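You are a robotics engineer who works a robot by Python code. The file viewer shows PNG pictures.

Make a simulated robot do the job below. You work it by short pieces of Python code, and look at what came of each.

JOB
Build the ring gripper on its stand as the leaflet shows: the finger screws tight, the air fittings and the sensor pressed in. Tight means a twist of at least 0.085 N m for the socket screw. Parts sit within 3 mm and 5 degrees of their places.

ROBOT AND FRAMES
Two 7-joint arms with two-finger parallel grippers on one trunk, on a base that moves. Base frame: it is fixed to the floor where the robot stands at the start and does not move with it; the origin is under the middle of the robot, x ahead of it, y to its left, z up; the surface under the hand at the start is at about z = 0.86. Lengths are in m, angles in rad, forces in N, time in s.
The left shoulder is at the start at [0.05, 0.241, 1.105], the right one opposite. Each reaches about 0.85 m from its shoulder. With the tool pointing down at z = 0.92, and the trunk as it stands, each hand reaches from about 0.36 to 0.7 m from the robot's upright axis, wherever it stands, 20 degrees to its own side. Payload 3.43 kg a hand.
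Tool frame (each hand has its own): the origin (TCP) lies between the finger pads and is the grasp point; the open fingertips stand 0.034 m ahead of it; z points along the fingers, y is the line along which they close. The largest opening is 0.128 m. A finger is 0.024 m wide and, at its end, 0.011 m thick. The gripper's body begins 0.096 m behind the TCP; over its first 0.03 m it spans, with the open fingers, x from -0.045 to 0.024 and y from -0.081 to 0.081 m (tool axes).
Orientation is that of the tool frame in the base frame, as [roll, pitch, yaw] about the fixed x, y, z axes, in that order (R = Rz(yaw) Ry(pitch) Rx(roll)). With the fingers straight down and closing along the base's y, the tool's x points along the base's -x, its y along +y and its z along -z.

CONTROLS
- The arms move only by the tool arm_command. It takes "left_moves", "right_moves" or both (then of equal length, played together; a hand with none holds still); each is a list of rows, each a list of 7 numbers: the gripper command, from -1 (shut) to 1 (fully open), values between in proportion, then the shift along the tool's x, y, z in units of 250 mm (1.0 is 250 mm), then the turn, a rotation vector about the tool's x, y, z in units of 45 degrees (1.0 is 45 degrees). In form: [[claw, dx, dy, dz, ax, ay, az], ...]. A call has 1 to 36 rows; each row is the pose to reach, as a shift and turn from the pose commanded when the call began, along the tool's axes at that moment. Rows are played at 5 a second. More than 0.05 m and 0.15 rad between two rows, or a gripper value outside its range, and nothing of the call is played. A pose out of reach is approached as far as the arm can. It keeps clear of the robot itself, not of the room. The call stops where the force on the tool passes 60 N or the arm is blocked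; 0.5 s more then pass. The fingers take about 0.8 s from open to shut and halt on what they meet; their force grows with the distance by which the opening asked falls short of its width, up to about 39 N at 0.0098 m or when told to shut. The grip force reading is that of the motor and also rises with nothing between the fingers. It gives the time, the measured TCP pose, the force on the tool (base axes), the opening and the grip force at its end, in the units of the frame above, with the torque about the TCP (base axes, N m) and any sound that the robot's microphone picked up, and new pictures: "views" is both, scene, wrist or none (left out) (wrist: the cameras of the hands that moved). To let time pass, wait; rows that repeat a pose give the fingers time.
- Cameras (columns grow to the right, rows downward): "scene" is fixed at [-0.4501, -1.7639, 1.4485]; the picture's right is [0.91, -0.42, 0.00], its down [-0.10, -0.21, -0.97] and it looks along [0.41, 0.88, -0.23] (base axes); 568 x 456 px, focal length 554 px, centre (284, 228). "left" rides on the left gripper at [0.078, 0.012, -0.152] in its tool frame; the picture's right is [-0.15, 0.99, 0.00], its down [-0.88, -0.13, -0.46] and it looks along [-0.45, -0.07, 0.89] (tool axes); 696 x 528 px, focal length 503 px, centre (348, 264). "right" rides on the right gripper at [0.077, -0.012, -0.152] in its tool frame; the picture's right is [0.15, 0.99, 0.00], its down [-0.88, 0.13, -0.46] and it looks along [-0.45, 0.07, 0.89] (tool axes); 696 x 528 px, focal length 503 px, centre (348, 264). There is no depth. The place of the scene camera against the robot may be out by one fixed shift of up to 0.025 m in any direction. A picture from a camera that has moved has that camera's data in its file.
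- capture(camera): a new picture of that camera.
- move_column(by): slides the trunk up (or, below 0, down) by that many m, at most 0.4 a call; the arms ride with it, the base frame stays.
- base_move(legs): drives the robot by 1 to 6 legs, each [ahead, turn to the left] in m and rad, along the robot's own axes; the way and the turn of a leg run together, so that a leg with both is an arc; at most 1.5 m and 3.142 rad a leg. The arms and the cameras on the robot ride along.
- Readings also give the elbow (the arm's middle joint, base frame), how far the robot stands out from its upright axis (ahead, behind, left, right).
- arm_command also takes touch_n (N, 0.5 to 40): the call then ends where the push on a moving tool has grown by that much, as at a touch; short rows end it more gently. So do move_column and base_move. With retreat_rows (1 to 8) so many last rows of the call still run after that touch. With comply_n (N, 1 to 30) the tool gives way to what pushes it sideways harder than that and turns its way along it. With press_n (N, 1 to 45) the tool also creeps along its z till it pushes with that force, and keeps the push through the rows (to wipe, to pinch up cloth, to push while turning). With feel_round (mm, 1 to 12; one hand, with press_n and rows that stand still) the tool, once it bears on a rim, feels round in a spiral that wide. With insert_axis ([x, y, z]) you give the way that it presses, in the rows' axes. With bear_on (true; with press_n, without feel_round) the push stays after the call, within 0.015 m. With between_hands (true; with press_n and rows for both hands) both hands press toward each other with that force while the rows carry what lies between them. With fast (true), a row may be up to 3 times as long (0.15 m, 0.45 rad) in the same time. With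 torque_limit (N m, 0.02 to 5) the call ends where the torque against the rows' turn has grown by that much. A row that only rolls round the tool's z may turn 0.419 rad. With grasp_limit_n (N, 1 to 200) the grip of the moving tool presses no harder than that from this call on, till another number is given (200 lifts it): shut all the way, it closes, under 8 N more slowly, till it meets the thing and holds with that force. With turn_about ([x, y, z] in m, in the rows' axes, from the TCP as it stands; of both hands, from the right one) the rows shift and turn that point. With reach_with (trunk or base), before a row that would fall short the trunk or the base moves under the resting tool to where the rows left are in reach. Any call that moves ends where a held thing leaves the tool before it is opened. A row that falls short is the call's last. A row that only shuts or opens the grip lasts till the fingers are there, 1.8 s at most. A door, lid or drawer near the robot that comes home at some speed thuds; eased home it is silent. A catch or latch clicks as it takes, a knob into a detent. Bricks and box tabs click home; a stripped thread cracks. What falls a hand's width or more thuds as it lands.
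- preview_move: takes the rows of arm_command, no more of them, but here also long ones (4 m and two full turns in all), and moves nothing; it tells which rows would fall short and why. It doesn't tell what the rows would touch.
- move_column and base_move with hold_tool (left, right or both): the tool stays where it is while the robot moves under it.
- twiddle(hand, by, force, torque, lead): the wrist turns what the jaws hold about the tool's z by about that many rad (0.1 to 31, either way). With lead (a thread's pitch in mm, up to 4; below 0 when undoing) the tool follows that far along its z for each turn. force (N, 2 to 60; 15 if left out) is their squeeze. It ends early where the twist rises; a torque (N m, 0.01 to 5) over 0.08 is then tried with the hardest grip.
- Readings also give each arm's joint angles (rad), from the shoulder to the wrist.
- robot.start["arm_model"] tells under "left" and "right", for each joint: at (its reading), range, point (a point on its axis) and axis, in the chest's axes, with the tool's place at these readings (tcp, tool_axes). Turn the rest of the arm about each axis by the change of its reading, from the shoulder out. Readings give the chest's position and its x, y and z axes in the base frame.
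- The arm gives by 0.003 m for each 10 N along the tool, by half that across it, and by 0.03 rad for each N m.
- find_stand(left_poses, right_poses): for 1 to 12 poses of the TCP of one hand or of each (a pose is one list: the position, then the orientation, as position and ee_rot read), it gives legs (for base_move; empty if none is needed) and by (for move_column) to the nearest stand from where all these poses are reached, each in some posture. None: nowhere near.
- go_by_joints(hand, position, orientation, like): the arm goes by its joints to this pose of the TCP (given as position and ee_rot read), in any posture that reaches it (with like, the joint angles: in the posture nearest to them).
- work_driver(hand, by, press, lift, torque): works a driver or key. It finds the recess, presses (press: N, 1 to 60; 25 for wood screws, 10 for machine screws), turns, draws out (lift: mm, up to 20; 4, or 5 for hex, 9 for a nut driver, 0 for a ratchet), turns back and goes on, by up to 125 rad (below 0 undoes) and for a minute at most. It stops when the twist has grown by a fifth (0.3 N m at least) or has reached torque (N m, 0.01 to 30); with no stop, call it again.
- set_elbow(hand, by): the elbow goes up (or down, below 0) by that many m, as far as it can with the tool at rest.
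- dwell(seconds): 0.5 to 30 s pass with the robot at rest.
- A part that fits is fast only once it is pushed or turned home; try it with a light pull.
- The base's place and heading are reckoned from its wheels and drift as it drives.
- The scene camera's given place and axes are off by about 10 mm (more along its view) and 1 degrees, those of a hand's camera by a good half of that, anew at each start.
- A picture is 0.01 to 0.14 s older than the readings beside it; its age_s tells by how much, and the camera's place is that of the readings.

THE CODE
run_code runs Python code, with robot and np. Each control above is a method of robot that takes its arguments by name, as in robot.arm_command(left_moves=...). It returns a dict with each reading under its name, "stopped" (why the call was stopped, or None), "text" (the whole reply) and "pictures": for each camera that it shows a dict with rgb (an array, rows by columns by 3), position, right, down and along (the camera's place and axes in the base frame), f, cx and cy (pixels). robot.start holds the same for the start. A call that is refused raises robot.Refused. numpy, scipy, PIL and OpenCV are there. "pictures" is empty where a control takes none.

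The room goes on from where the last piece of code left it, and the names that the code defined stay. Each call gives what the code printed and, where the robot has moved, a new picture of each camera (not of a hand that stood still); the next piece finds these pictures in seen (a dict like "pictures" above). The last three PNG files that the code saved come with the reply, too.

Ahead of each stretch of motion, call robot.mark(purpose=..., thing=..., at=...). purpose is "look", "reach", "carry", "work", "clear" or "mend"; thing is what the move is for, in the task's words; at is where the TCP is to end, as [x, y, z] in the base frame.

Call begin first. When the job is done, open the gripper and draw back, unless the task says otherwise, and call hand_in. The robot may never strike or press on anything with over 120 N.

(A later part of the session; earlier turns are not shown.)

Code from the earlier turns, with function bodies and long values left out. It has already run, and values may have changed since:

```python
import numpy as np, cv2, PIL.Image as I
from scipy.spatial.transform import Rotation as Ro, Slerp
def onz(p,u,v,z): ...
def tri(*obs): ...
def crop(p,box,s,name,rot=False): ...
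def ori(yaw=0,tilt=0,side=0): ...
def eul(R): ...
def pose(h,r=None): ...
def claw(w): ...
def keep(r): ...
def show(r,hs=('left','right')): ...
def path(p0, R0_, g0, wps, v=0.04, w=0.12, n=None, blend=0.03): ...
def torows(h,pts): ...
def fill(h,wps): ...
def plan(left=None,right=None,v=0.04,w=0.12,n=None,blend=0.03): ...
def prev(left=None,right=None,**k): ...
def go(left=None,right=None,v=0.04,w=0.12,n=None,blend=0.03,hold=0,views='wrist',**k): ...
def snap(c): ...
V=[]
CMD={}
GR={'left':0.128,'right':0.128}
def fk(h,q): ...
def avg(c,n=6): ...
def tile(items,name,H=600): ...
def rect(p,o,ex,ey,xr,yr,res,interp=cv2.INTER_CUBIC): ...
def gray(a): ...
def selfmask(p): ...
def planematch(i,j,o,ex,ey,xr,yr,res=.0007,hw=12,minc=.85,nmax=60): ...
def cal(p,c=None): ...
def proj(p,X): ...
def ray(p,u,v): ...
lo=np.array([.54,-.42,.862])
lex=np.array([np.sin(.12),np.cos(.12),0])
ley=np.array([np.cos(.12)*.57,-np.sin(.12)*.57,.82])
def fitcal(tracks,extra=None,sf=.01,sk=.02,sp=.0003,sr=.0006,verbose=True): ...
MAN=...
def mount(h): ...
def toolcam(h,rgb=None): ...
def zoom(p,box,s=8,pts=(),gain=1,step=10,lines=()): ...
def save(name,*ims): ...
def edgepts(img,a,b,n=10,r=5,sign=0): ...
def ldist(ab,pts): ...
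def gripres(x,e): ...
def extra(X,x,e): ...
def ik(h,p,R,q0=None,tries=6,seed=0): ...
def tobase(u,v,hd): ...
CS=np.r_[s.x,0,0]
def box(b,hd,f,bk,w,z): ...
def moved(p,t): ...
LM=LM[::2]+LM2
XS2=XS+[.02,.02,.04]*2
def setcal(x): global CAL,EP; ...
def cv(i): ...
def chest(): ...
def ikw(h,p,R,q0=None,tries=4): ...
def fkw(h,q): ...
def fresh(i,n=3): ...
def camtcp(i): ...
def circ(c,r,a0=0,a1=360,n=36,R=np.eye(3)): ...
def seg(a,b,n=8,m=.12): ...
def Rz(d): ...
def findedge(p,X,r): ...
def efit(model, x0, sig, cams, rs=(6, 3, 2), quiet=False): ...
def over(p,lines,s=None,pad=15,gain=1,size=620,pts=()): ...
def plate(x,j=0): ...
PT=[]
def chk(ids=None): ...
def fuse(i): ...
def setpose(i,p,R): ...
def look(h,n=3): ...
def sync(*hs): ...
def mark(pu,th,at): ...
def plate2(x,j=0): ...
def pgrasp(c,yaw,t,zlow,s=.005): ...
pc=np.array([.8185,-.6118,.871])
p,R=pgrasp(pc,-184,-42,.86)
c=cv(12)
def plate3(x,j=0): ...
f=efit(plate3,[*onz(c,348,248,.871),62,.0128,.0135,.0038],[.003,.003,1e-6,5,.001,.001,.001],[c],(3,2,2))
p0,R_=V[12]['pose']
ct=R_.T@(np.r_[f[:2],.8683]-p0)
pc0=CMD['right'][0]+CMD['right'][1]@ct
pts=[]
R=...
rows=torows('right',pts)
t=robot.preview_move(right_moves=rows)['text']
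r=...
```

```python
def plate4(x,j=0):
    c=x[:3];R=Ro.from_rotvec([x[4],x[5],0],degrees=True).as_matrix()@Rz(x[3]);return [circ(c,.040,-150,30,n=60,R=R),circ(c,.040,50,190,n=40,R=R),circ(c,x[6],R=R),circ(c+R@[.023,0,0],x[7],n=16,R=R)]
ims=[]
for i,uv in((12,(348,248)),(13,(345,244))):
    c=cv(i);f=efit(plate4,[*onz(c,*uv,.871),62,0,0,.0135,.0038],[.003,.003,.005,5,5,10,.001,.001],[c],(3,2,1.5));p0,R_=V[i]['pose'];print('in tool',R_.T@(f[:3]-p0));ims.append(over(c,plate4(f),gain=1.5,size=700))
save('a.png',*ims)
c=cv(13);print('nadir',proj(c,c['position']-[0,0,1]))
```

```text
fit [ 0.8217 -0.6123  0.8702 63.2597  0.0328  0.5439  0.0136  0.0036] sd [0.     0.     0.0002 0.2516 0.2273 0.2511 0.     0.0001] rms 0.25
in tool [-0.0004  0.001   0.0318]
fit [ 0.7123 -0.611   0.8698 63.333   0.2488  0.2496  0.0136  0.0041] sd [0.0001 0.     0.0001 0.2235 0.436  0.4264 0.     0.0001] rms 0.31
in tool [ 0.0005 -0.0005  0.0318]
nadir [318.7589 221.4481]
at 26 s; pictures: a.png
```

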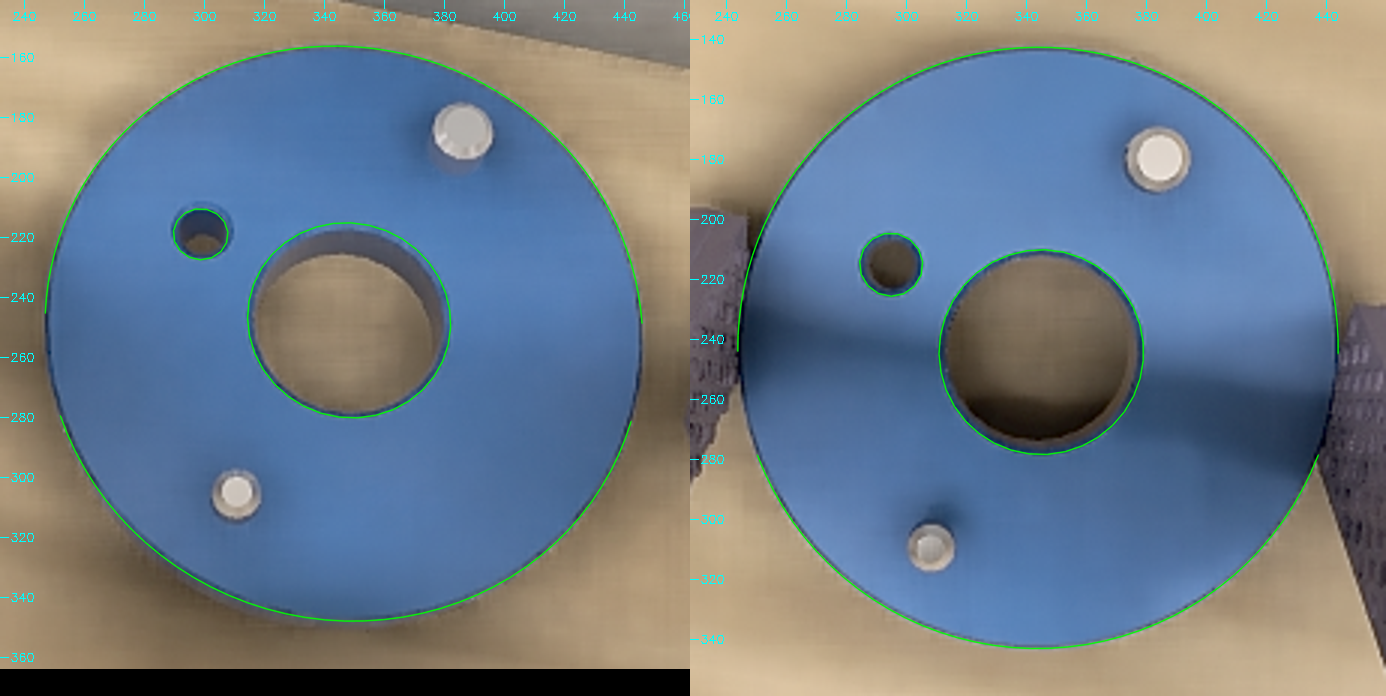

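```python
p,R=pgrasp([.7115,-.6108,0],-184,-22,.8608,.0055)
mark('mend','blue adapter plate',p);GR['right']=.085
r=go(right=[(None,None,.085),(p,R,.085)],n=3)
r=go(right=[(None,None,0.)],grasp_limit_n=25)
ir=look('right');c=cv(ir)
f=efit(plate4,[.7123,-.611,.87,63,0,0,.0135,.004],[.003,.003,.002,5,2,2,.001,.001],[c],(5,3,2,1.5));p0,R_=V[ir]['pose'];pin_t=R_.T@(f[:3]-p0);print('in tool',pin_t)
R2=ori(-184-6.6-f[3],-22);p2=np.array([.483,-.1145,.94])-R2@pin_t
kw=dict(right=[(p+[-.02,0,.08],R),([.55,-.55,1.03],ori(-192,-22)),([.44,-.32,1.04],ori(-224,-22)),(p2+[-.01,0,.04],R2),(p2,R2)])
t=prev(**kw)
if 'every row' in t['text'] and abs(r['right_gripper_width']-.079)<.003:
    mark('carry','blue adapter plate',p2);r=go(**kw);ir=look('right')
```

```text
right err mm [-1.5 -0.8 -0.5] rad [ 0.0015 -0.0001 -0.0066]
t 27.0 stopped: None
right [0.7025, -0.6111, 0.8962] [-3.14, -0.384, -0.077] F [-0.8, 1.0, 0.0] T [0.01, -0.04, 0.02] w 0.0851 g 0.0 q [1.464, 0.745, -1.267, 0.82, -1.778, 1.3, -0.021]
  > right joints allow a turn about the tool's z of: [2.967, -2.967]
  > stops so far: 1
right err mm [-1.2 -0.8 -0.3] rad [-0.0015  0.0001  0.0002]
t 28.0 stopped: None
right [0.7028, -0.6111, 0.8964] [3.14, -0.384, -0.069] F [0.7, 0.7, 0.1] T [-0.05, 0.0, 0.03] w 0.0791 g 22.1 q [1.464, 0.745, -1.265, 0.817, -1.778, 1.3, -0.03]
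  > right joints allow a turn about the tool's z of: [2.967, -2.967]
  > stops so far: 1
view 14 right cam/read/fk - cmd mm [ 0.3 -1.4 -0.7] [-1.2 -0.8 -0.3] [-0.7 -0.5 -1.3] mrad [-1.  -1.4  0.5]
fit [ 0.7119 -0.6112  0.868  63.5794 -0.1786  2.3954  0.0137  0.0042] sd [0.0001 0.0001 0.0001 0.232  0.4449 0.4217 0.     0.0001] rms 0.24
in tool [-0.0027 -0.0006  0.029 ]
21 rows: every row is in reach
right err mm [-2.1  0.   0.2] rad [ 0.0005  0.0017 -0.0009]
t 32.6 stopped: None
right [0.4781, -0.1066, 0.9681] [3.14, -0.383, -1.295] F [0.0, -0.5, -1.9] T [-0.03, 0.03, 0.04] w 0.079 g 22.2 q [2.1, -0.136, -1.822, 1.527, -1.182, 1.653, 2.686]
  > right joints allow a turn about the tool's z of: [0.349, -5.76]
  > stops so far: 1
view 15 right cam/read/fk - cmd mm [-0.6 -1.1  0.4] [-2.1  0.   0.2] [-1.1  0.2 -0.5] mrad [ 1.1  1.9 -1.3]
at 33 s; pictures: scene, right
```

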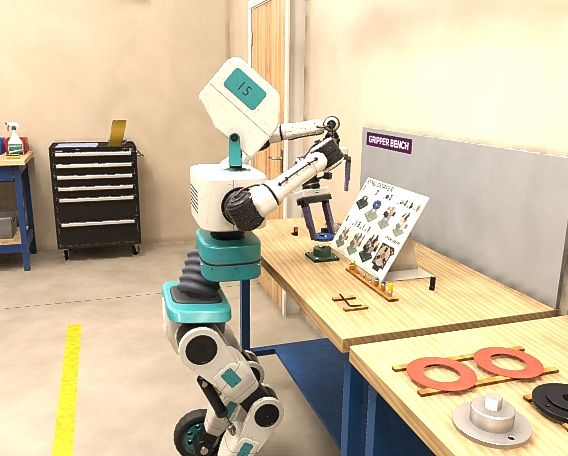

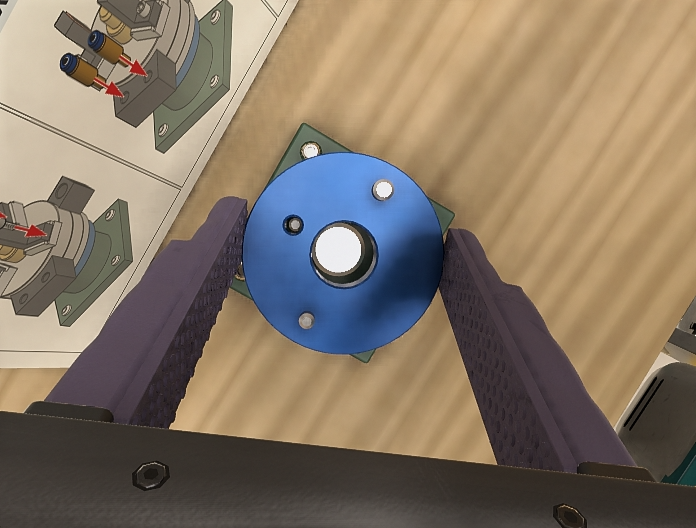

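```python
LM3=[]
for i,j in((2,15),(3,15),(7,15),(1,15)):
    m=planematch(i,j,lo,lex,ley,(-.01,.43),(-.01,.30),nmax=20);print(i,j,len(m));LM3+=m
LM=LM[::2]+LM3
TM=[]
save('a.png',zoom(15,(225,115,460,370),4,gain=1.4))
save('b.png',zoom(10,(215,70,400,255),5))
save('c.png',zoom(3,(455,110,575,230),5,gain=1.2),zoom(1,(520,340,630,420),6,gain=1.2))
x,X,E,C=fitcal(MAN+LM+PT,extra,XS2,sf=.002,sk=.002,sp=.0005,sr=.001);print(X[:6],X[-2:]);setcal(x)
```

```text
2 15 16
3 15 18
7 15 13
1 15 17
rms 0.07142234189566826 cost 25.767464688261587
left [ 0.0028  0.0015  0.007  -0.001  -0.0037 -0.0075  0.0003  0.0001] +- [0.0003 0.0005 0.0008 0.0016 0.0015 0.0008 0.0014 0.0016]
right [ 0.0007 -0.0039 -0.0027  0.0101  0.0025 -0.0022 -0.0002 -0.0006] +- [0.0003 0.0005 0.0009 0.0016 0.0012 0.0008 0.0015 0.0017]
view offs max [0.3 0.4 0.8 0.6 0.1 0.5 0.4 0.2 0.7]
extra [-0.0003  0.0007 -0.0004  0.0001 -0.0003 -0.0009  0.0047 -0.0002 -0.0001
 -0.      0.0025  0.0022  0.0002  0.0001  0.0028  0.0018 -0.0243]
[[ 0.5659 -0.0009  0.8824]
 [ 0.5284 -0.4163  0.8659]
 [ 0.6353  0.1555  0.8959]
 [ 0.5135 -0.1534  0.8724]
 [ 0.522  -0.0819  0.8719]
 [ 0.5044 -0.1165  0.9039]] [[ 0.741  -0.6135  0.871 ]
 [ 0.7528 -0.5936  0.8708]]
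at 33 s; pictures: a.png, b.png, c.png
```

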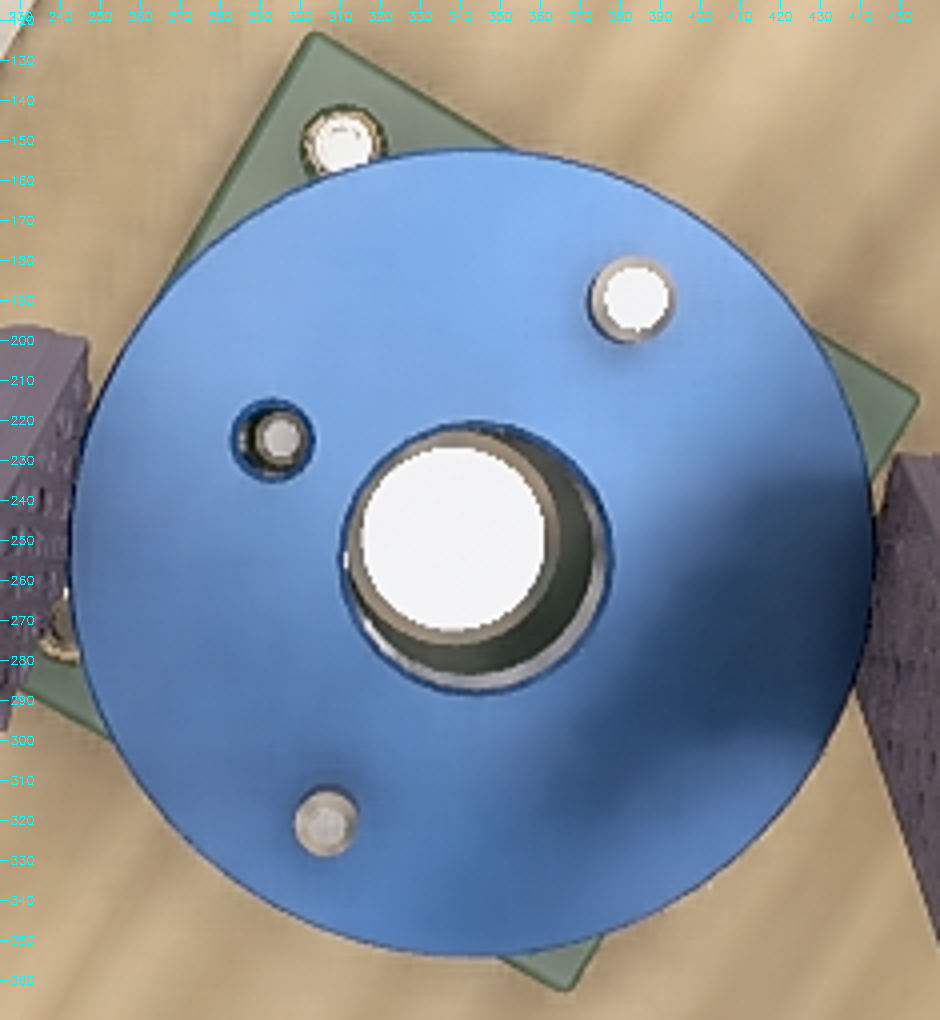

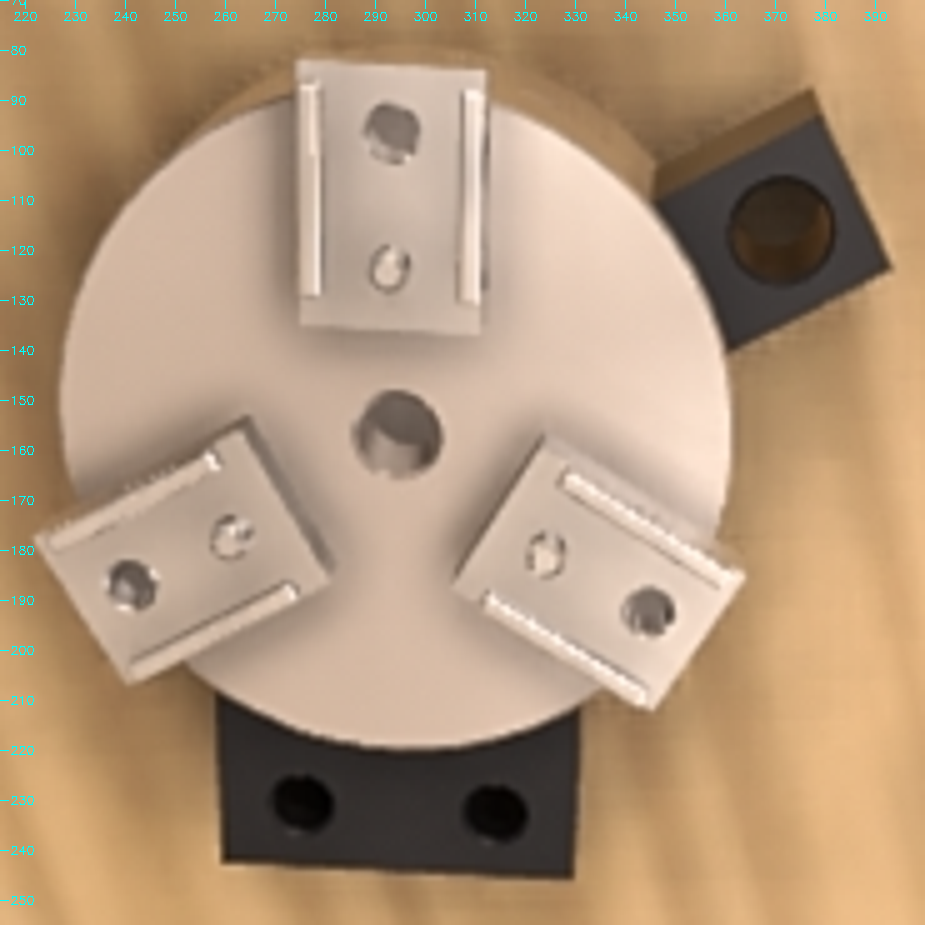

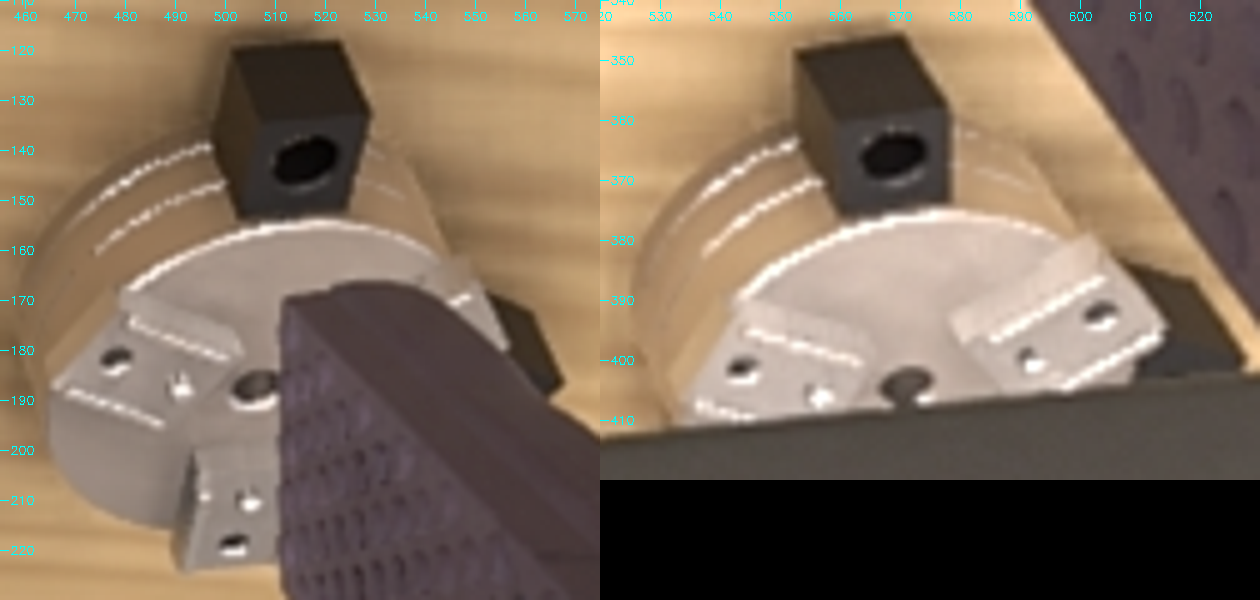

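```python
MAN=[[(1,571,404.5,.7),(3,506.5,187.5,.7),(10,294.5,156.8,.5)],[(0,229,336,1),(2,293,55,1)],[(1,568.8,366,.6),(3,516,142.3,.6),(10,371.5,116,.5)],[(1,291,297,1),(3,163,8,1),(0,481,359,1),(2,651,17,1),(15,310.7,151.3,.6)],[(1,319,283,1),(15,338.2,249.6,.4)],[(1,320,301,1),(3,203,15,1),(0,527,376,1),(15,295,224.3,.4)]]
PT.append([(10,293.3,96.5,.5),(3,478.5,182.5,.7),(1,543.8,402,.7)])
PT.append([(8,205.4,291.3,.5),(6,365,126,.5),(5,465.3,164.5,.5)])
x,X,E,C=fitcal(MAN+LM+PT,extra,XS2,sf=.001,sk=.001,sp=.0005,sr=.001);print(X[:6],X[-4:]);setcal(x)
c=cv(15)
f=efit(plate4,[*onz(c,344,254,.94),-6.6,0,0,.0135,.004],[.003,.003,.002,5,3,3,.001,.001],[c],(5,3,2,1.5));p0,R_=V[15]['pose'];print('in tool',R_.T@(f[:3]-p0))
for z in(.902,.905,.908):
    b=onz(c,338.2,249.6,z);q=onz(c,295,224.3,z);print(b,q,np.linalg.norm(q-b),np.degrees(np.arctan2(*(q-b)[1::-1])),np.linalg.norm(onz(c,338.2+26.8,249.6,z-.002)-onz(c,338.2,249.6,z-.002)))
cs=[onz(c,*q,.87) for q in((303.5,121.5),(455.5,214.3),(367.5,364))];print(cs,[np.degrees(np.arctan2(*(cs[i]-cs[i+1])[1::-1])) for i in(0,1)],(cs[0]+cs[2])/2)
h_=onz(c,293.2,224.9,f[2])-f[:3];print('hole dir',np.degrees(np.arctan2(h_[1],h_[0])));h_=onz(c,306.4,320.8,f[2]+.007)-onz(c,384,189.5,f[2]+.007);print('pins dir',np.degrees(np.arctan2(h_[1],h_[0])),np.linalg.norm(h_))
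```

```text
rms 0.07676349079085136 cost 26.813937554894714
left [ 0.0029  0.0015  0.0071 -0.001  -0.0041 -0.0075  0.0002  0.0001] +- [0.0003 0.0005 0.0008 0.0016 0.0014 0.0008 0.0008 0.0009]
right [ 0.0007 -0.004  -0.0027  0.0101  0.0025 -0.0022 -0.0002 -0.0002] +- [0.0003 0.0005 0.0008 0.0015 0.0012 0.0008 0.0009 0.001 ]
view offs max [0.2 0.4 0.9 0.8 0.1 0.5 0.4 0.3 0.1 0.9]
extra [-0.0003  0.0007 -0.0004  0.0001 -0.0004 -0.0008  0.0049 -0.0002 -0.0001
 -0.      0.0026  0.0024  0.0004 -0.0002  0.0027  0.0017 -0.024 ]
[[ 0.6965  0.1618  0.896 ]
 [ 0.5283 -0.4163  0.8659]
 [ 0.6399  0.1578  0.8916]
 [ 0.5138 -0.1536  0.8723]
 [ 0.4818 -0.1133  0.9047]
 [ 0.505  -0.1161  0.9034]] [[ 0.7411 -0.6136  0.8708]
 [ 0.7529 -0.5936  0.8706]
 [ 0.6792  0.1259  0.9052]
 [ 0.6351 -0.5289  0.867 ]]
fit [ 0.4812 -0.1143  0.9409 -5.7089  4.8526  3.8257  0.0133  0.0042] sd [0.0001 0.0001 0.0001 0.2308 0.4965 0.4904 0.     0.0001] rms 0.31
in tool [-0.003  -0.0002  0.0279]
[ 0.4815 -0.1134  0.902 ] [ 0.5049 -0.1162  0.902 ] 0.023557279994832394 -6.792645674581856 0.01286513969312855
[ 0.4817 -0.1135  0.905 ] [ 0.5048 -0.1163  0.905 ] 0.02326039039892152 -6.792645674581878 0.012704352787648471
[ 0.4819 -0.1136  0.908 ] [ 0.5047 -0.1163  0.908 ] 0.022963500803010815 -6.79264567458185 0.012543565882168291
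[array([ 0.5233, -0.1666,  0.87  ]), array([ 0.429 , -0.1553,  0.87  ]), array([ 0.4396, -0.061 ,  0.87  ])] [np.float64(-6.864113172746493), np.float64(-96.39572401179105)] [ 0.4815 -0.1138  0.87  ]
hole dir -5.969775316346161
pins dir 83.09745979049741 0.05851489174200012
at 33 s; pictures: none, as the robot has not moved
```

```python
pp=[(306.4,320.8),(384,189.5),(293.2,224.9),(344,254)]
save('a.png',zoom(14,(270,170,410,340),5,pp,gain=1.4),zoom(15,(270,170,410,340),5,pp,gain=1.4))
print(proj(cv(15),cv(15)['position']-[0,0,1]))
```

```text
[318.0657 221.2059]
at 33 s; pictures: a.png
```

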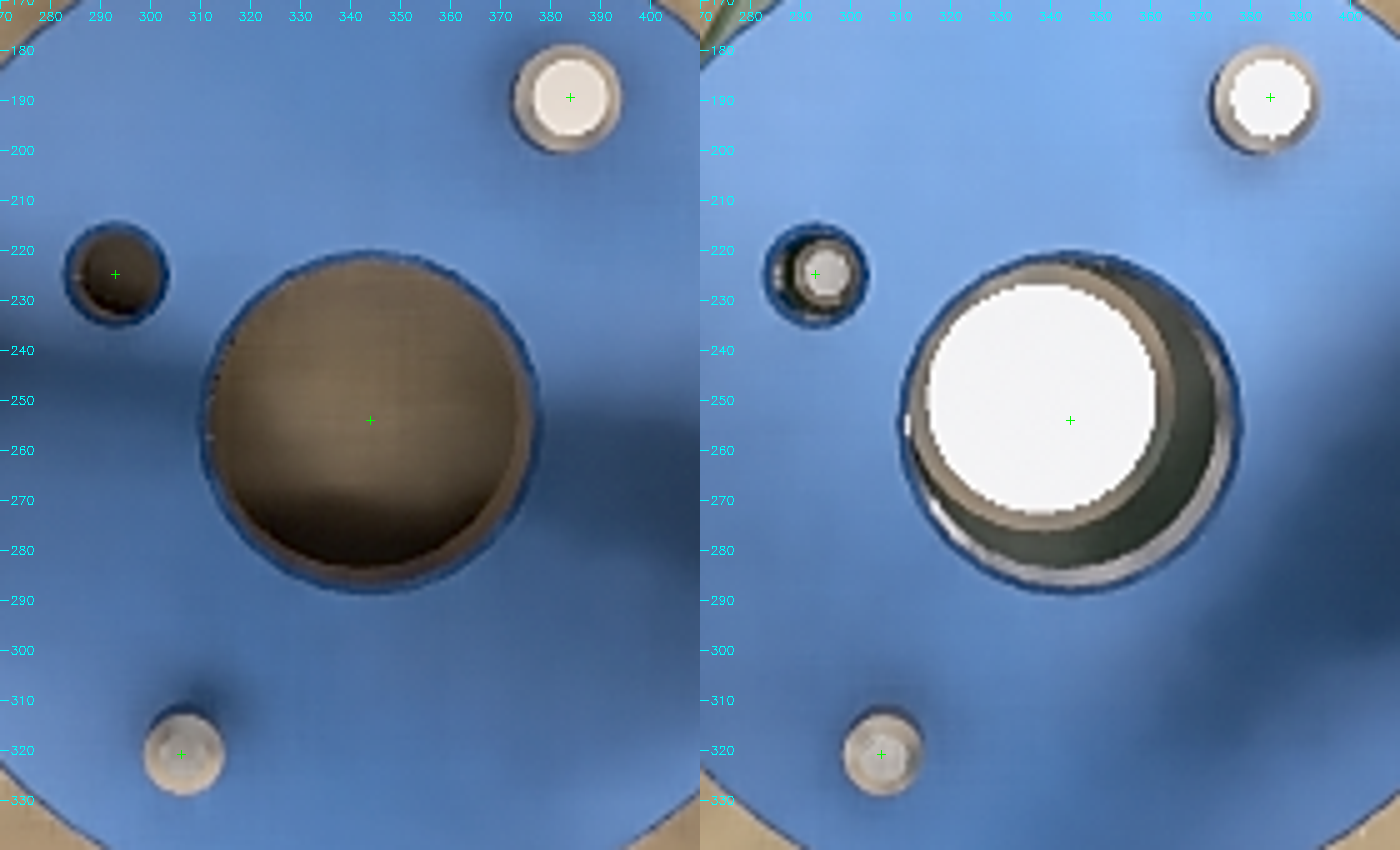

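```python
def shift(h,d,yaw=0,about=None):
    p,R=CMD[h];about=p if about is None else np.asarray(about)
    return about+Rz(yaw)@(p-about)+np.asarray(d,float),Rz(yaw)@R
def lower(h,dz,touch=4,step=.002,pre=None,g=None,**k):
    p,R=CMD[h];g=GR[h] if g is None else g;pts=[]
    if pre is not None: p,R=pre;pts=[(p,R,g)]
    n=int(np.ceil(abs(dz)/step));pts+=[(p-[0,0,dz*(i+1)/n],R,g) for i in range(n)]
    r=keep(robot.arm_command(**{h+'_moves':torows(h,pts)},touch_n=touch,**k));GR[h]=g
    if r['stopped']: sync(h)
    else: CMD[h]=pts[-1][:2]
    print('went mm',np.round((pose(h)[0]-p)*1000,1));show(r,[h]);return r
pc=onz(c,344,254.4,.94);b=onz(c,338.2,249.6,.9048);d=b-pc;d[2]=-.022;print(d)
mark('carry','blue adapter plate',CMD['right'][0]+d-[0,0,.01])
r=go(right=[shift('right',d,-.6,pc)],v=.015)
ir=look('right');save('a.png',zoom(ir,(270,170,410,340),5,pp,gain=1.4))
```

```text
[ 0.0008  0.0004 -0.022 ]
right err mm [-1.2 -1.   0.2] rad [ 0.002  -0.      0.0004]
t 33.4 stopped: None
right [0.4799, -0.1072, 0.9461] [-3.141, -0.382, -1.305] F [-0.4, -0.7, -2.0] T [0.03, 0.03, -0.03] w 0.079 g 22.0 q [2.066, -0.147, -1.855, 1.534, -1.208, 1.616, 2.71]
  > right joints allow a turn about the tool's z of: [0.349, -5.76]
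  > stops so far: 1
view 16 right cam/read/fk - cmd mm [ 1.4 -0.   0.5] [-1.2 -1.   0.2] [ 0.3  0.  -0.3] mrad [ 1.9 -0.4 -0.6]
at 33 s; pictures: scene, right, a.png
```

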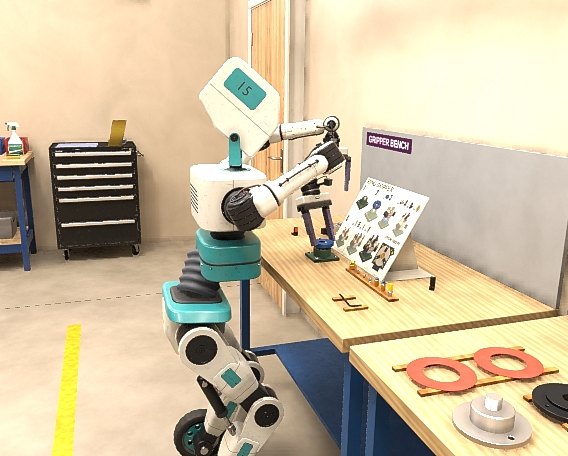

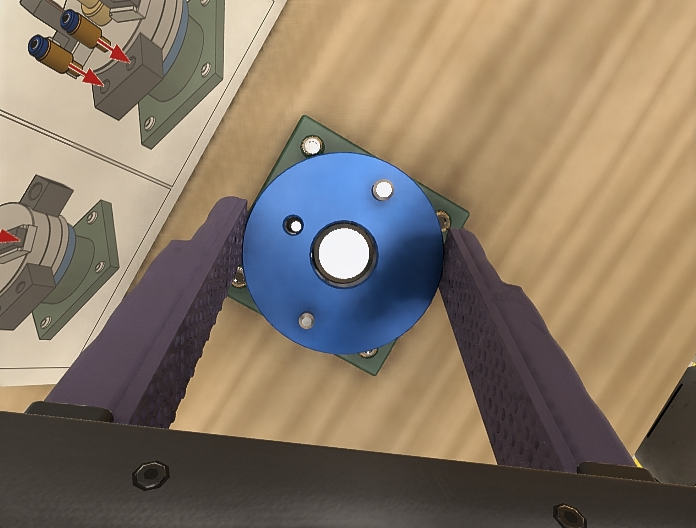

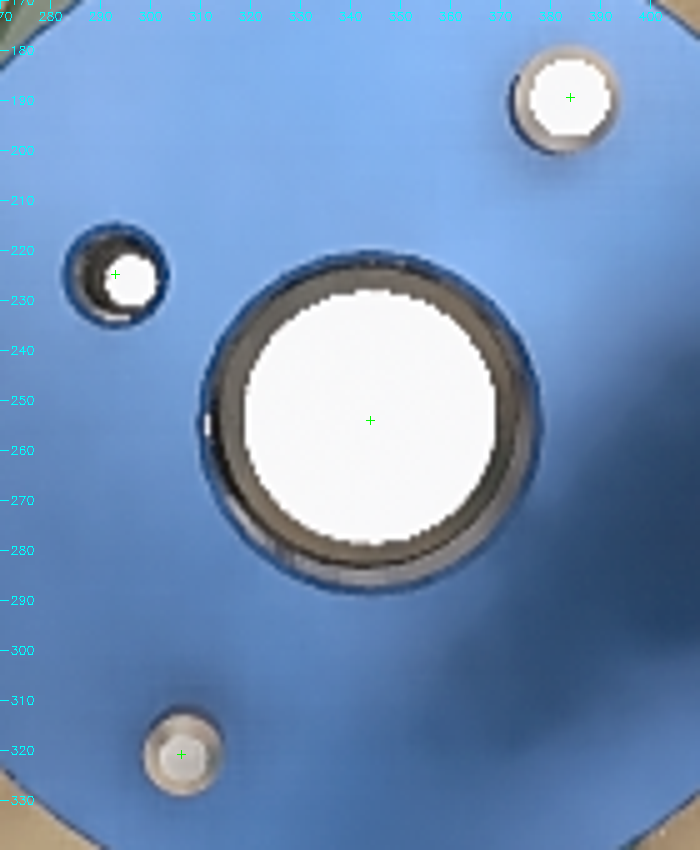

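```python
def blob(i,uv,r=30,th=235):
    g=gray(V[i]['rgb']).astype(float);yy,xx=np.mgrid[:528,:696]+.5;m=(g>th)&((xx-uv[0])**2+(yy-uv[1])**2<r*r);return xx[m].mean(),yy[m].mean(),np.sqrt(m.sum()/np.pi)
ir=look('right');print(blob(16,(344,254)),blob(ir,(344,254)),blob(15,(338,249),26))
c=cv(ir);d=onz(c,*blob(ir,(344,254))[:2],.9048)-onz(c,344,254.4,.918);d[2]=-.001;print(d)
r=lower('right',.016,5,pre=shift('right',d))
ir=look('right');save('a.png',zoom(ir,(270,170,410,340),5,pp,gain=1.4));print(blob(ir,(344,254)))
```

```text
view 17 right cam/read/fk - cmd mm [ 1.4 -0.   0.5] [-1.2 -1.   0.2] [ 0.3  0.  -0.3] mrad [ 1.9 -0.4 -0.6]
(np.float64(344.06455696202534), np.float64(253.39012658227847), np.float64(25.07313353398387)) (np.float64(344.07287963433214), np.float64(253.37100050787203), np.float64(25.035018791602372)) (np.float64(338.4346485819975), np.float64(249.68557336621456), np.float64(22.722205777391167))
[-0.0008  0.0001 -0.001 ]
went mm [ 0.5  0.6 -9.1]
t 35.5 stopped: stopped in row 8 (right hand): the force on the tool changed by as much as was asked; the commanded pose now lies on the row's line, as far along as the tool got
right [0.4808, -0.1055, 0.9358] [-3.141, -0.383, -1.303] F [-0.4, -0.5, -0.9] T [-0.08, 0.07, 0.01] w 0.079 g 21.8 q [2.051, -0.152, -1.868, 1.543, -1.22, 1.6, 2.719]
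  > right joints allow a turn about the tool's z of: [0.349, -5.76]
  > stops so far: 1
  > stopped in row 8 (right hand): the force on the tool changed by as much as was asked; the commanded pose now lies on the row's line, as far along as the tool got
view 18 right cam/read/fk - cmd mm [ 0.1 -0.3  1.8] [0.3 0.3 0.1] [-0.3 -0.3 -0.1] mrad [-0.  -0.9 -1.1]
(np.float64(343.73629663749426), np.float64(254.74458774758176), np.float64(26.287844394415636))
at 35 s; pictures: scene, right, a.png
```

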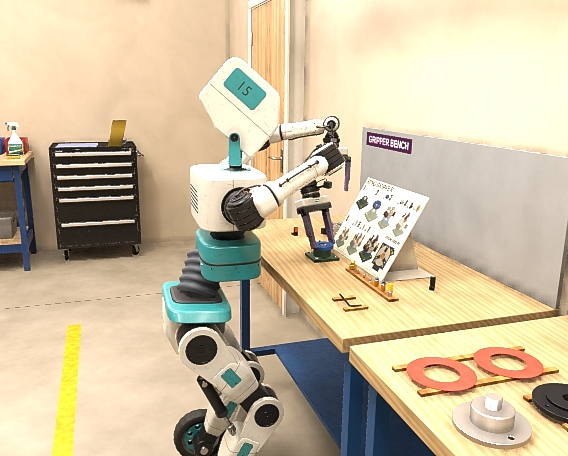

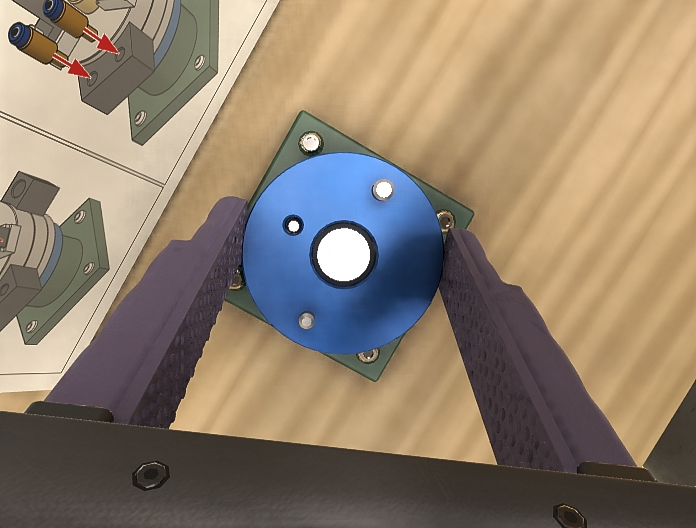

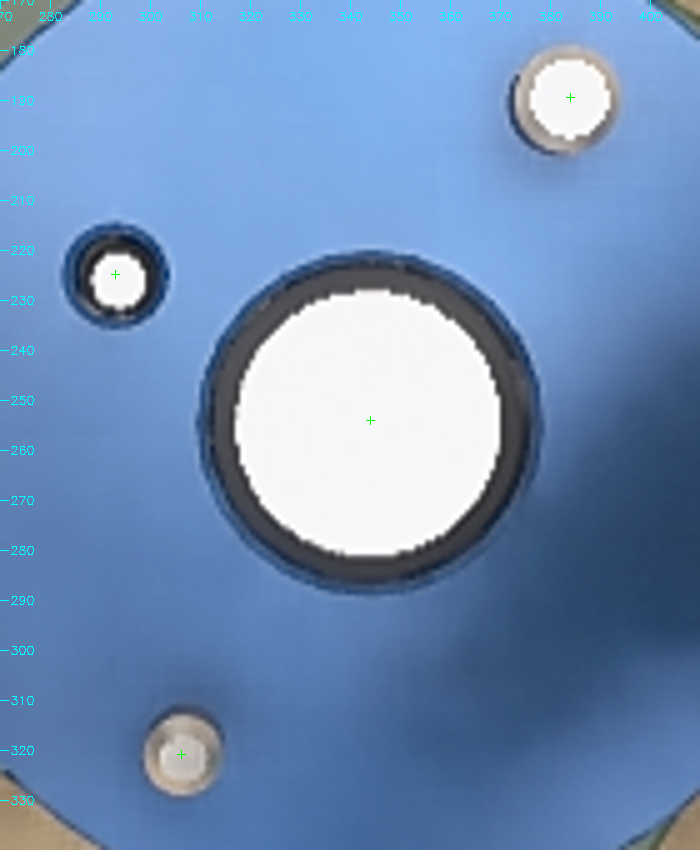

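```python
c=cv(18);STC=onz(c,344,254.4,.908);pa=onz(c,306.4,320.8,.915);pb_=onz(c,384,189.5,.915);STY=np.degrees(np.arctan2(*(pa-pb_)[1::-1]))-90;print(STC,pa,pb_,STY)
def bodyfull(x,j=0):
    c=np.array([x[0],x[1],.86]);o=[]
    R=Rz(x[2]);r,ji,jo,jw,so,sw,sr,mo,mw,mr,ms,hr=x[3:15]
    for a0,a1 in((80,100),(140,220),(-100,-50)): o.append(circ(c+[0,0,.036],r,a0,a1,12,R))
    o.append(circ(c+[0,0,.036],.0058,n=20))
    for a in(0,120,240):
        Q=R@Rz(a);T=lambda u,v,z=.045:c+Q@[u,v,z]
        if a: o.append(seg(T(jo,-jw),T(jo,jw)))
        else: o+= [seg(T(ji,-jw),T(ji,jw))]
        o.append(circ(T(hr,0),.0034,n=16))
        if a==120: o.append(seg(T(ji,jw),T(jo,jw)))
        if a==240: o.append(seg(T(ji,-jw),T(jo,-jw)))
    Q=R@Rz(-60);T=lambda u,v,z=.0316:c+Q@[u,v,z]
    o+=[seg(T(.046,-sw),T(so,-sw)),seg(T(so,-sw),T(so,sw)),circ(T(sr,0),.0072,n=20)]
    Q=R@Rz(180);o+=[seg(T(mo,-mw),T(mo,mw)),seg(T(.04,-mw),T(mo,-mw)),seg(T(.04,mw),T(mo,mw)),circ(T(mr,ms),.0043,n=16),circ(T(mr,-ms),.0043,n=16)]
    return o
c=cv(10)
fb=efit(bodyfull,[.6965,.1618,-116,.045,.014,.047,.012,.068,.0115,.057,.066,.026,.057,.014,.04],[.002,.002,3]+[.002]*12,[c],(4,3,2))
save('a.png',over(c,bodyfull(fb),size=1000))
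```

```text
[ 0.4825 -0.1129  0.908 ] [ 0.4863 -0.0837  0.915 ] [ 0.4787 -0.1421  0.915 ] -7.3445077610879395
fit [   0.6966    0.1619 -115.902     0.0446    0.0159    0.0478    0.0117
    0.0676    0.0111    0.0567    0.0661    0.0259    0.0558    0.0139
    0.0397] sd [0.     0.0001 0.0551 0.0001 0.0001 0.0001 0.0001 0.0001 0.0001 0.0001
 0.0002 0.0001 0.0001 0.0001 0.0001] rms 0.27
at 35 s; pictures: a.png
```

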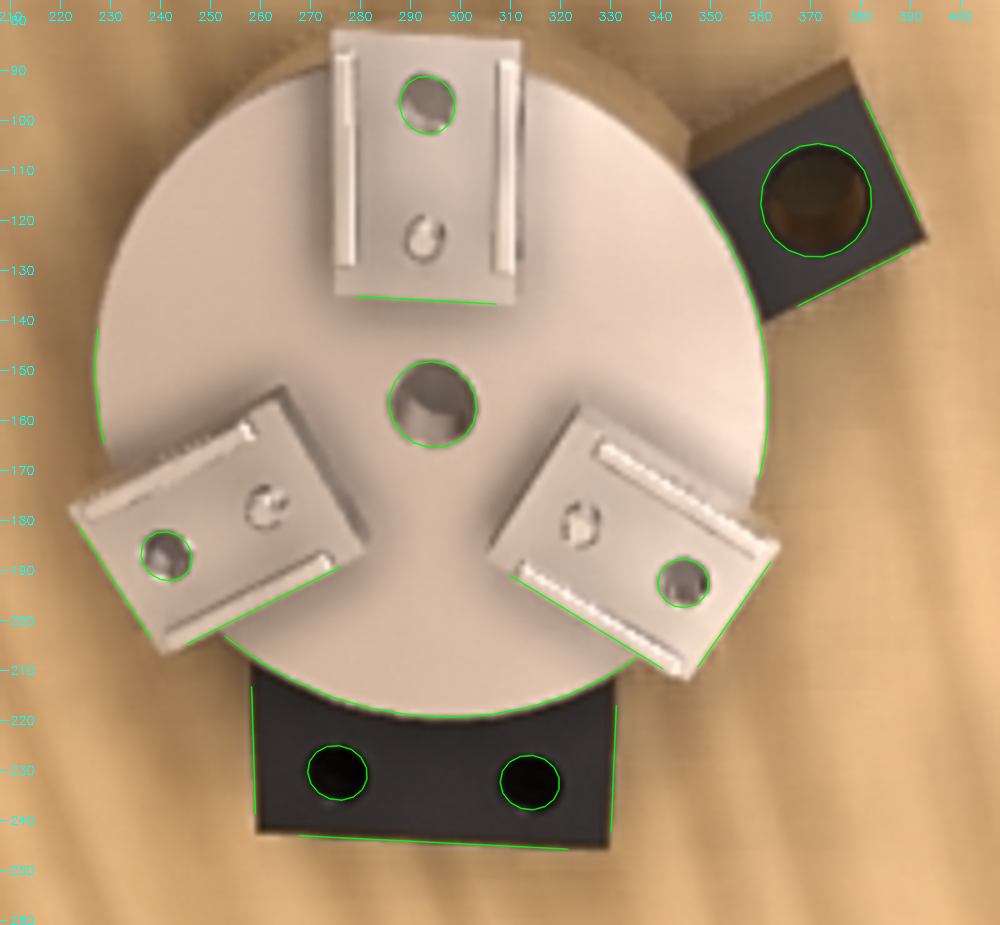

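```python
p=CMD['right'][0];Rb=ori(fb[2]+180);bp=np.array([fb[0],fb[1],.902])
kw=dict(right=[(p+[0,-.005,.06],None,.1),([.46,-.26,1.04],ori(-222,-10),.08),([.485,-.37,1.02],ori(-187,0),.06)],left=[(bp+[0,0,.085],Rb,.115),(bp+[0,0,.045],Rb,.112)])
t=prev(**kw)
if 'every row' in t['text']:
    mark('clear','blue adapter plate',[.485,-.37,1.02]);r=go(right=[(None,None,.095)])
    mark('reach','gripper body',bp);r=go(**kw);ir=look('right');il=look('left')
```

```text
14 rows: every row is in reach
right err mm [0.3 0.2 0.1] rad [ 0.0002 -0.0006 -0.0001]
t 36.2 stopped: None
right [0.4808, -0.1056, 0.9358] [-3.141, -0.383, -1.303] F [1.3, 0.0, -0.5] T [0.0, -0.01, 0.0] w 0.0949 g 0.0 q [2.051, -0.152, -1.869, 1.543, -1.22, 1.6, 2.719]
  > right joints allow a turn about the tool's z of: [0.349, -5.76]
  > stops so far: 1
left err mm [-0.4  1.1 -0.4] rad [ 0.0083 -0.0012  0.0009]
right err mm [-1.8  2.   0.6] rad [ 0.002   0.0028 -0.0028]
t 39.7 stopped: None
left [0.6962, 0.163, 0.9466] [3.139, 0.008, -2.022] F [0.5, -0.1, 0.1] T [0.01, 0.02, 0.05] w 0.1119 g 0.0 q [1.995, 0.716, -2.058, 1.225, -1.211, 1.503, -1.459]
right [0.4832, -0.368, 1.0206] [-3.14, 0.003, -0.125] F [-0.2, 0.1, 0.7] T [-0.02, 0.0, 0.0] w 0.0592 g 0.0 q [1.983, 0.857, -1.606, 1.82, -1.236, 1.77, 0.972]
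  > left joints allow a turn about the tool's z of: [1.571, -4.538]
  > right joints allow a turn about the tool's z of: [2.094, -4.014]
  > stops so far: 1
view 19 right cam/read/fk - cmd mm [-0.5  2.   1.4] [-1.8  2.   0.6] [-0.8  1.9  0.5] mrad [ 1.7  2.1 -3. ]
view 20 left cam/read/fk - cmd mm [-0.4  0.7  0.1] [-0.4  1.1 -0.4] [-0.6  0.9 -0.8] mrad [ 6.8 -0.   0.6]
at 40 s; pictures: scene, right, left
```

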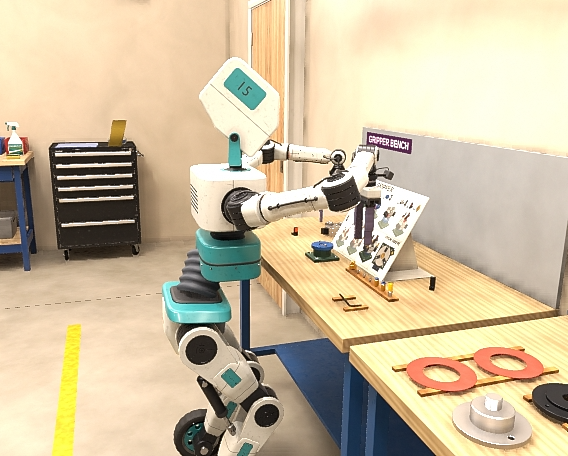

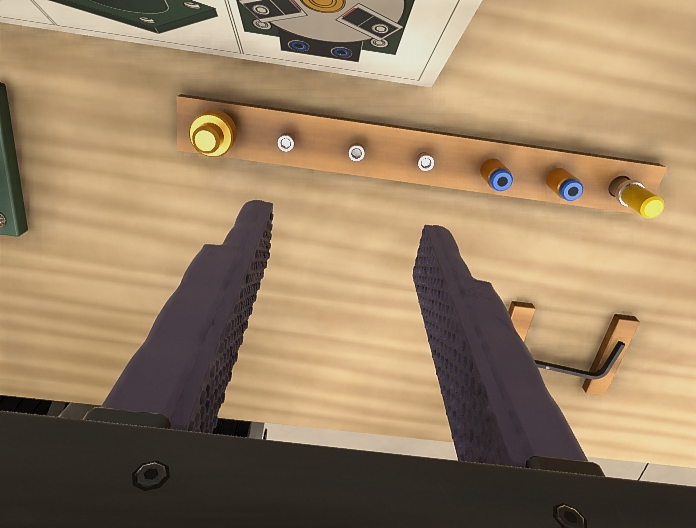

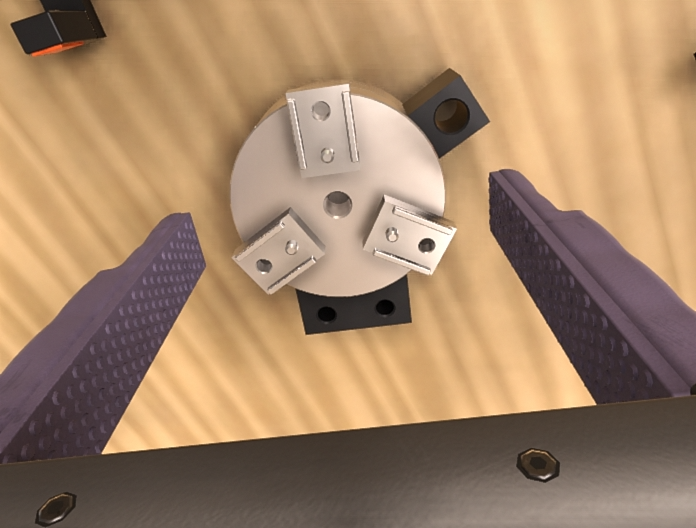

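```python
def body2(x,j=0):
    # x: centre of top face, yaw, then shape
    c=np.array(x[:3]);o=[];R=Rz(x[3]);r=.045;ji,jo,jw,so,sw,sr,mo,mw,mr,ms,hr,zj,zb,r0,r1,r2,r3=x[4:21]
    for a0,a1 in((70,98),(142,218),(-98,-50)): o.append(circ(c-[0,0,.0003],r,a0,a1,14,R))
    o.append(circ(c,r0,n=20))
    for a in(0,120,240):
        Q=R@Rz(a);T=lambda u,v:c+Q@[u,v,zj]
        if a: o.append(seg(T(jo,-jw),T(jo,jw)))
        else: o+= [seg(T(ji,-jw),T(ji,jw))]
        o.append(circ(T(hr,0),r1,n=16))
        if a==120: o.append(seg(T(ji,jw),T(jo,jw)))
        if a==240: o.append(seg(T(ji,-jw),T(jo,-jw)))
    Q=R@Rz(-60);T=lambda u,v:c+Q@[u,v,zb]
    o+=[seg(T(.046,-sw),T(so,-sw)),seg(T(so,-sw),T(so,sw)),circ(T(sr,0),r2,n=20)]
    Q=R@Rz(180);o+=[seg(T(mo,-mw),T(mo,mw)),seg(T(.04,-mw),T(mo,-mw)),seg(T(.04,mw),T(mo,mw)),circ(T(mr,ms),r3,n=16),circ(T(mr,-ms),r3,n=16)]
    return o
c=cv(20)
fb2=efit(body2,[*onz(c,338.5,205,.895),-116,.016,.048,.012,.068,.011,.057,.066,.026,.056,.014,.04,.009,-.004,.0058,.0036,.007,.0043],[.002,.002,.003,3]+[.0003]*11+[.002,.002]+[.0005]*4,[c],(4,3,2))
save('a.png',over(c,body2(fb2),size=1200));p0,R_=V[20]['pose'];print(p0,eul(R_))
save('b.png',zoom(19,(170,90,450,200),4));save('c.png',zoom(19,(460,140,680,230),5))
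```

```text
fit [   0.6976    0.1624    0.8943 -115.8681    0.0159    0.0484    0.0123
    0.0681    0.011     0.0571    0.0663    0.026     0.0557    0.014
    0.0401    0.0079   -0.0042    0.0061    0.0034    0.0071    0.0043] sd [0.0001 0.0001 0.0002 0.0418 0.0001 0.0001 0.0001 0.0001 0.0001 0.0001
 0.0002 0.0001 0.0002 0.0001 0.0001 0.0002 0.0003 0.0001 0.     0.
 0.    ] rms 0.31
[0.6961 0.1628 0.9466] [3.1386072387283903, 0.006163283007847298, -2.0223122313658406]
at 40 s; pictures: a.png, b.png, c.png
```

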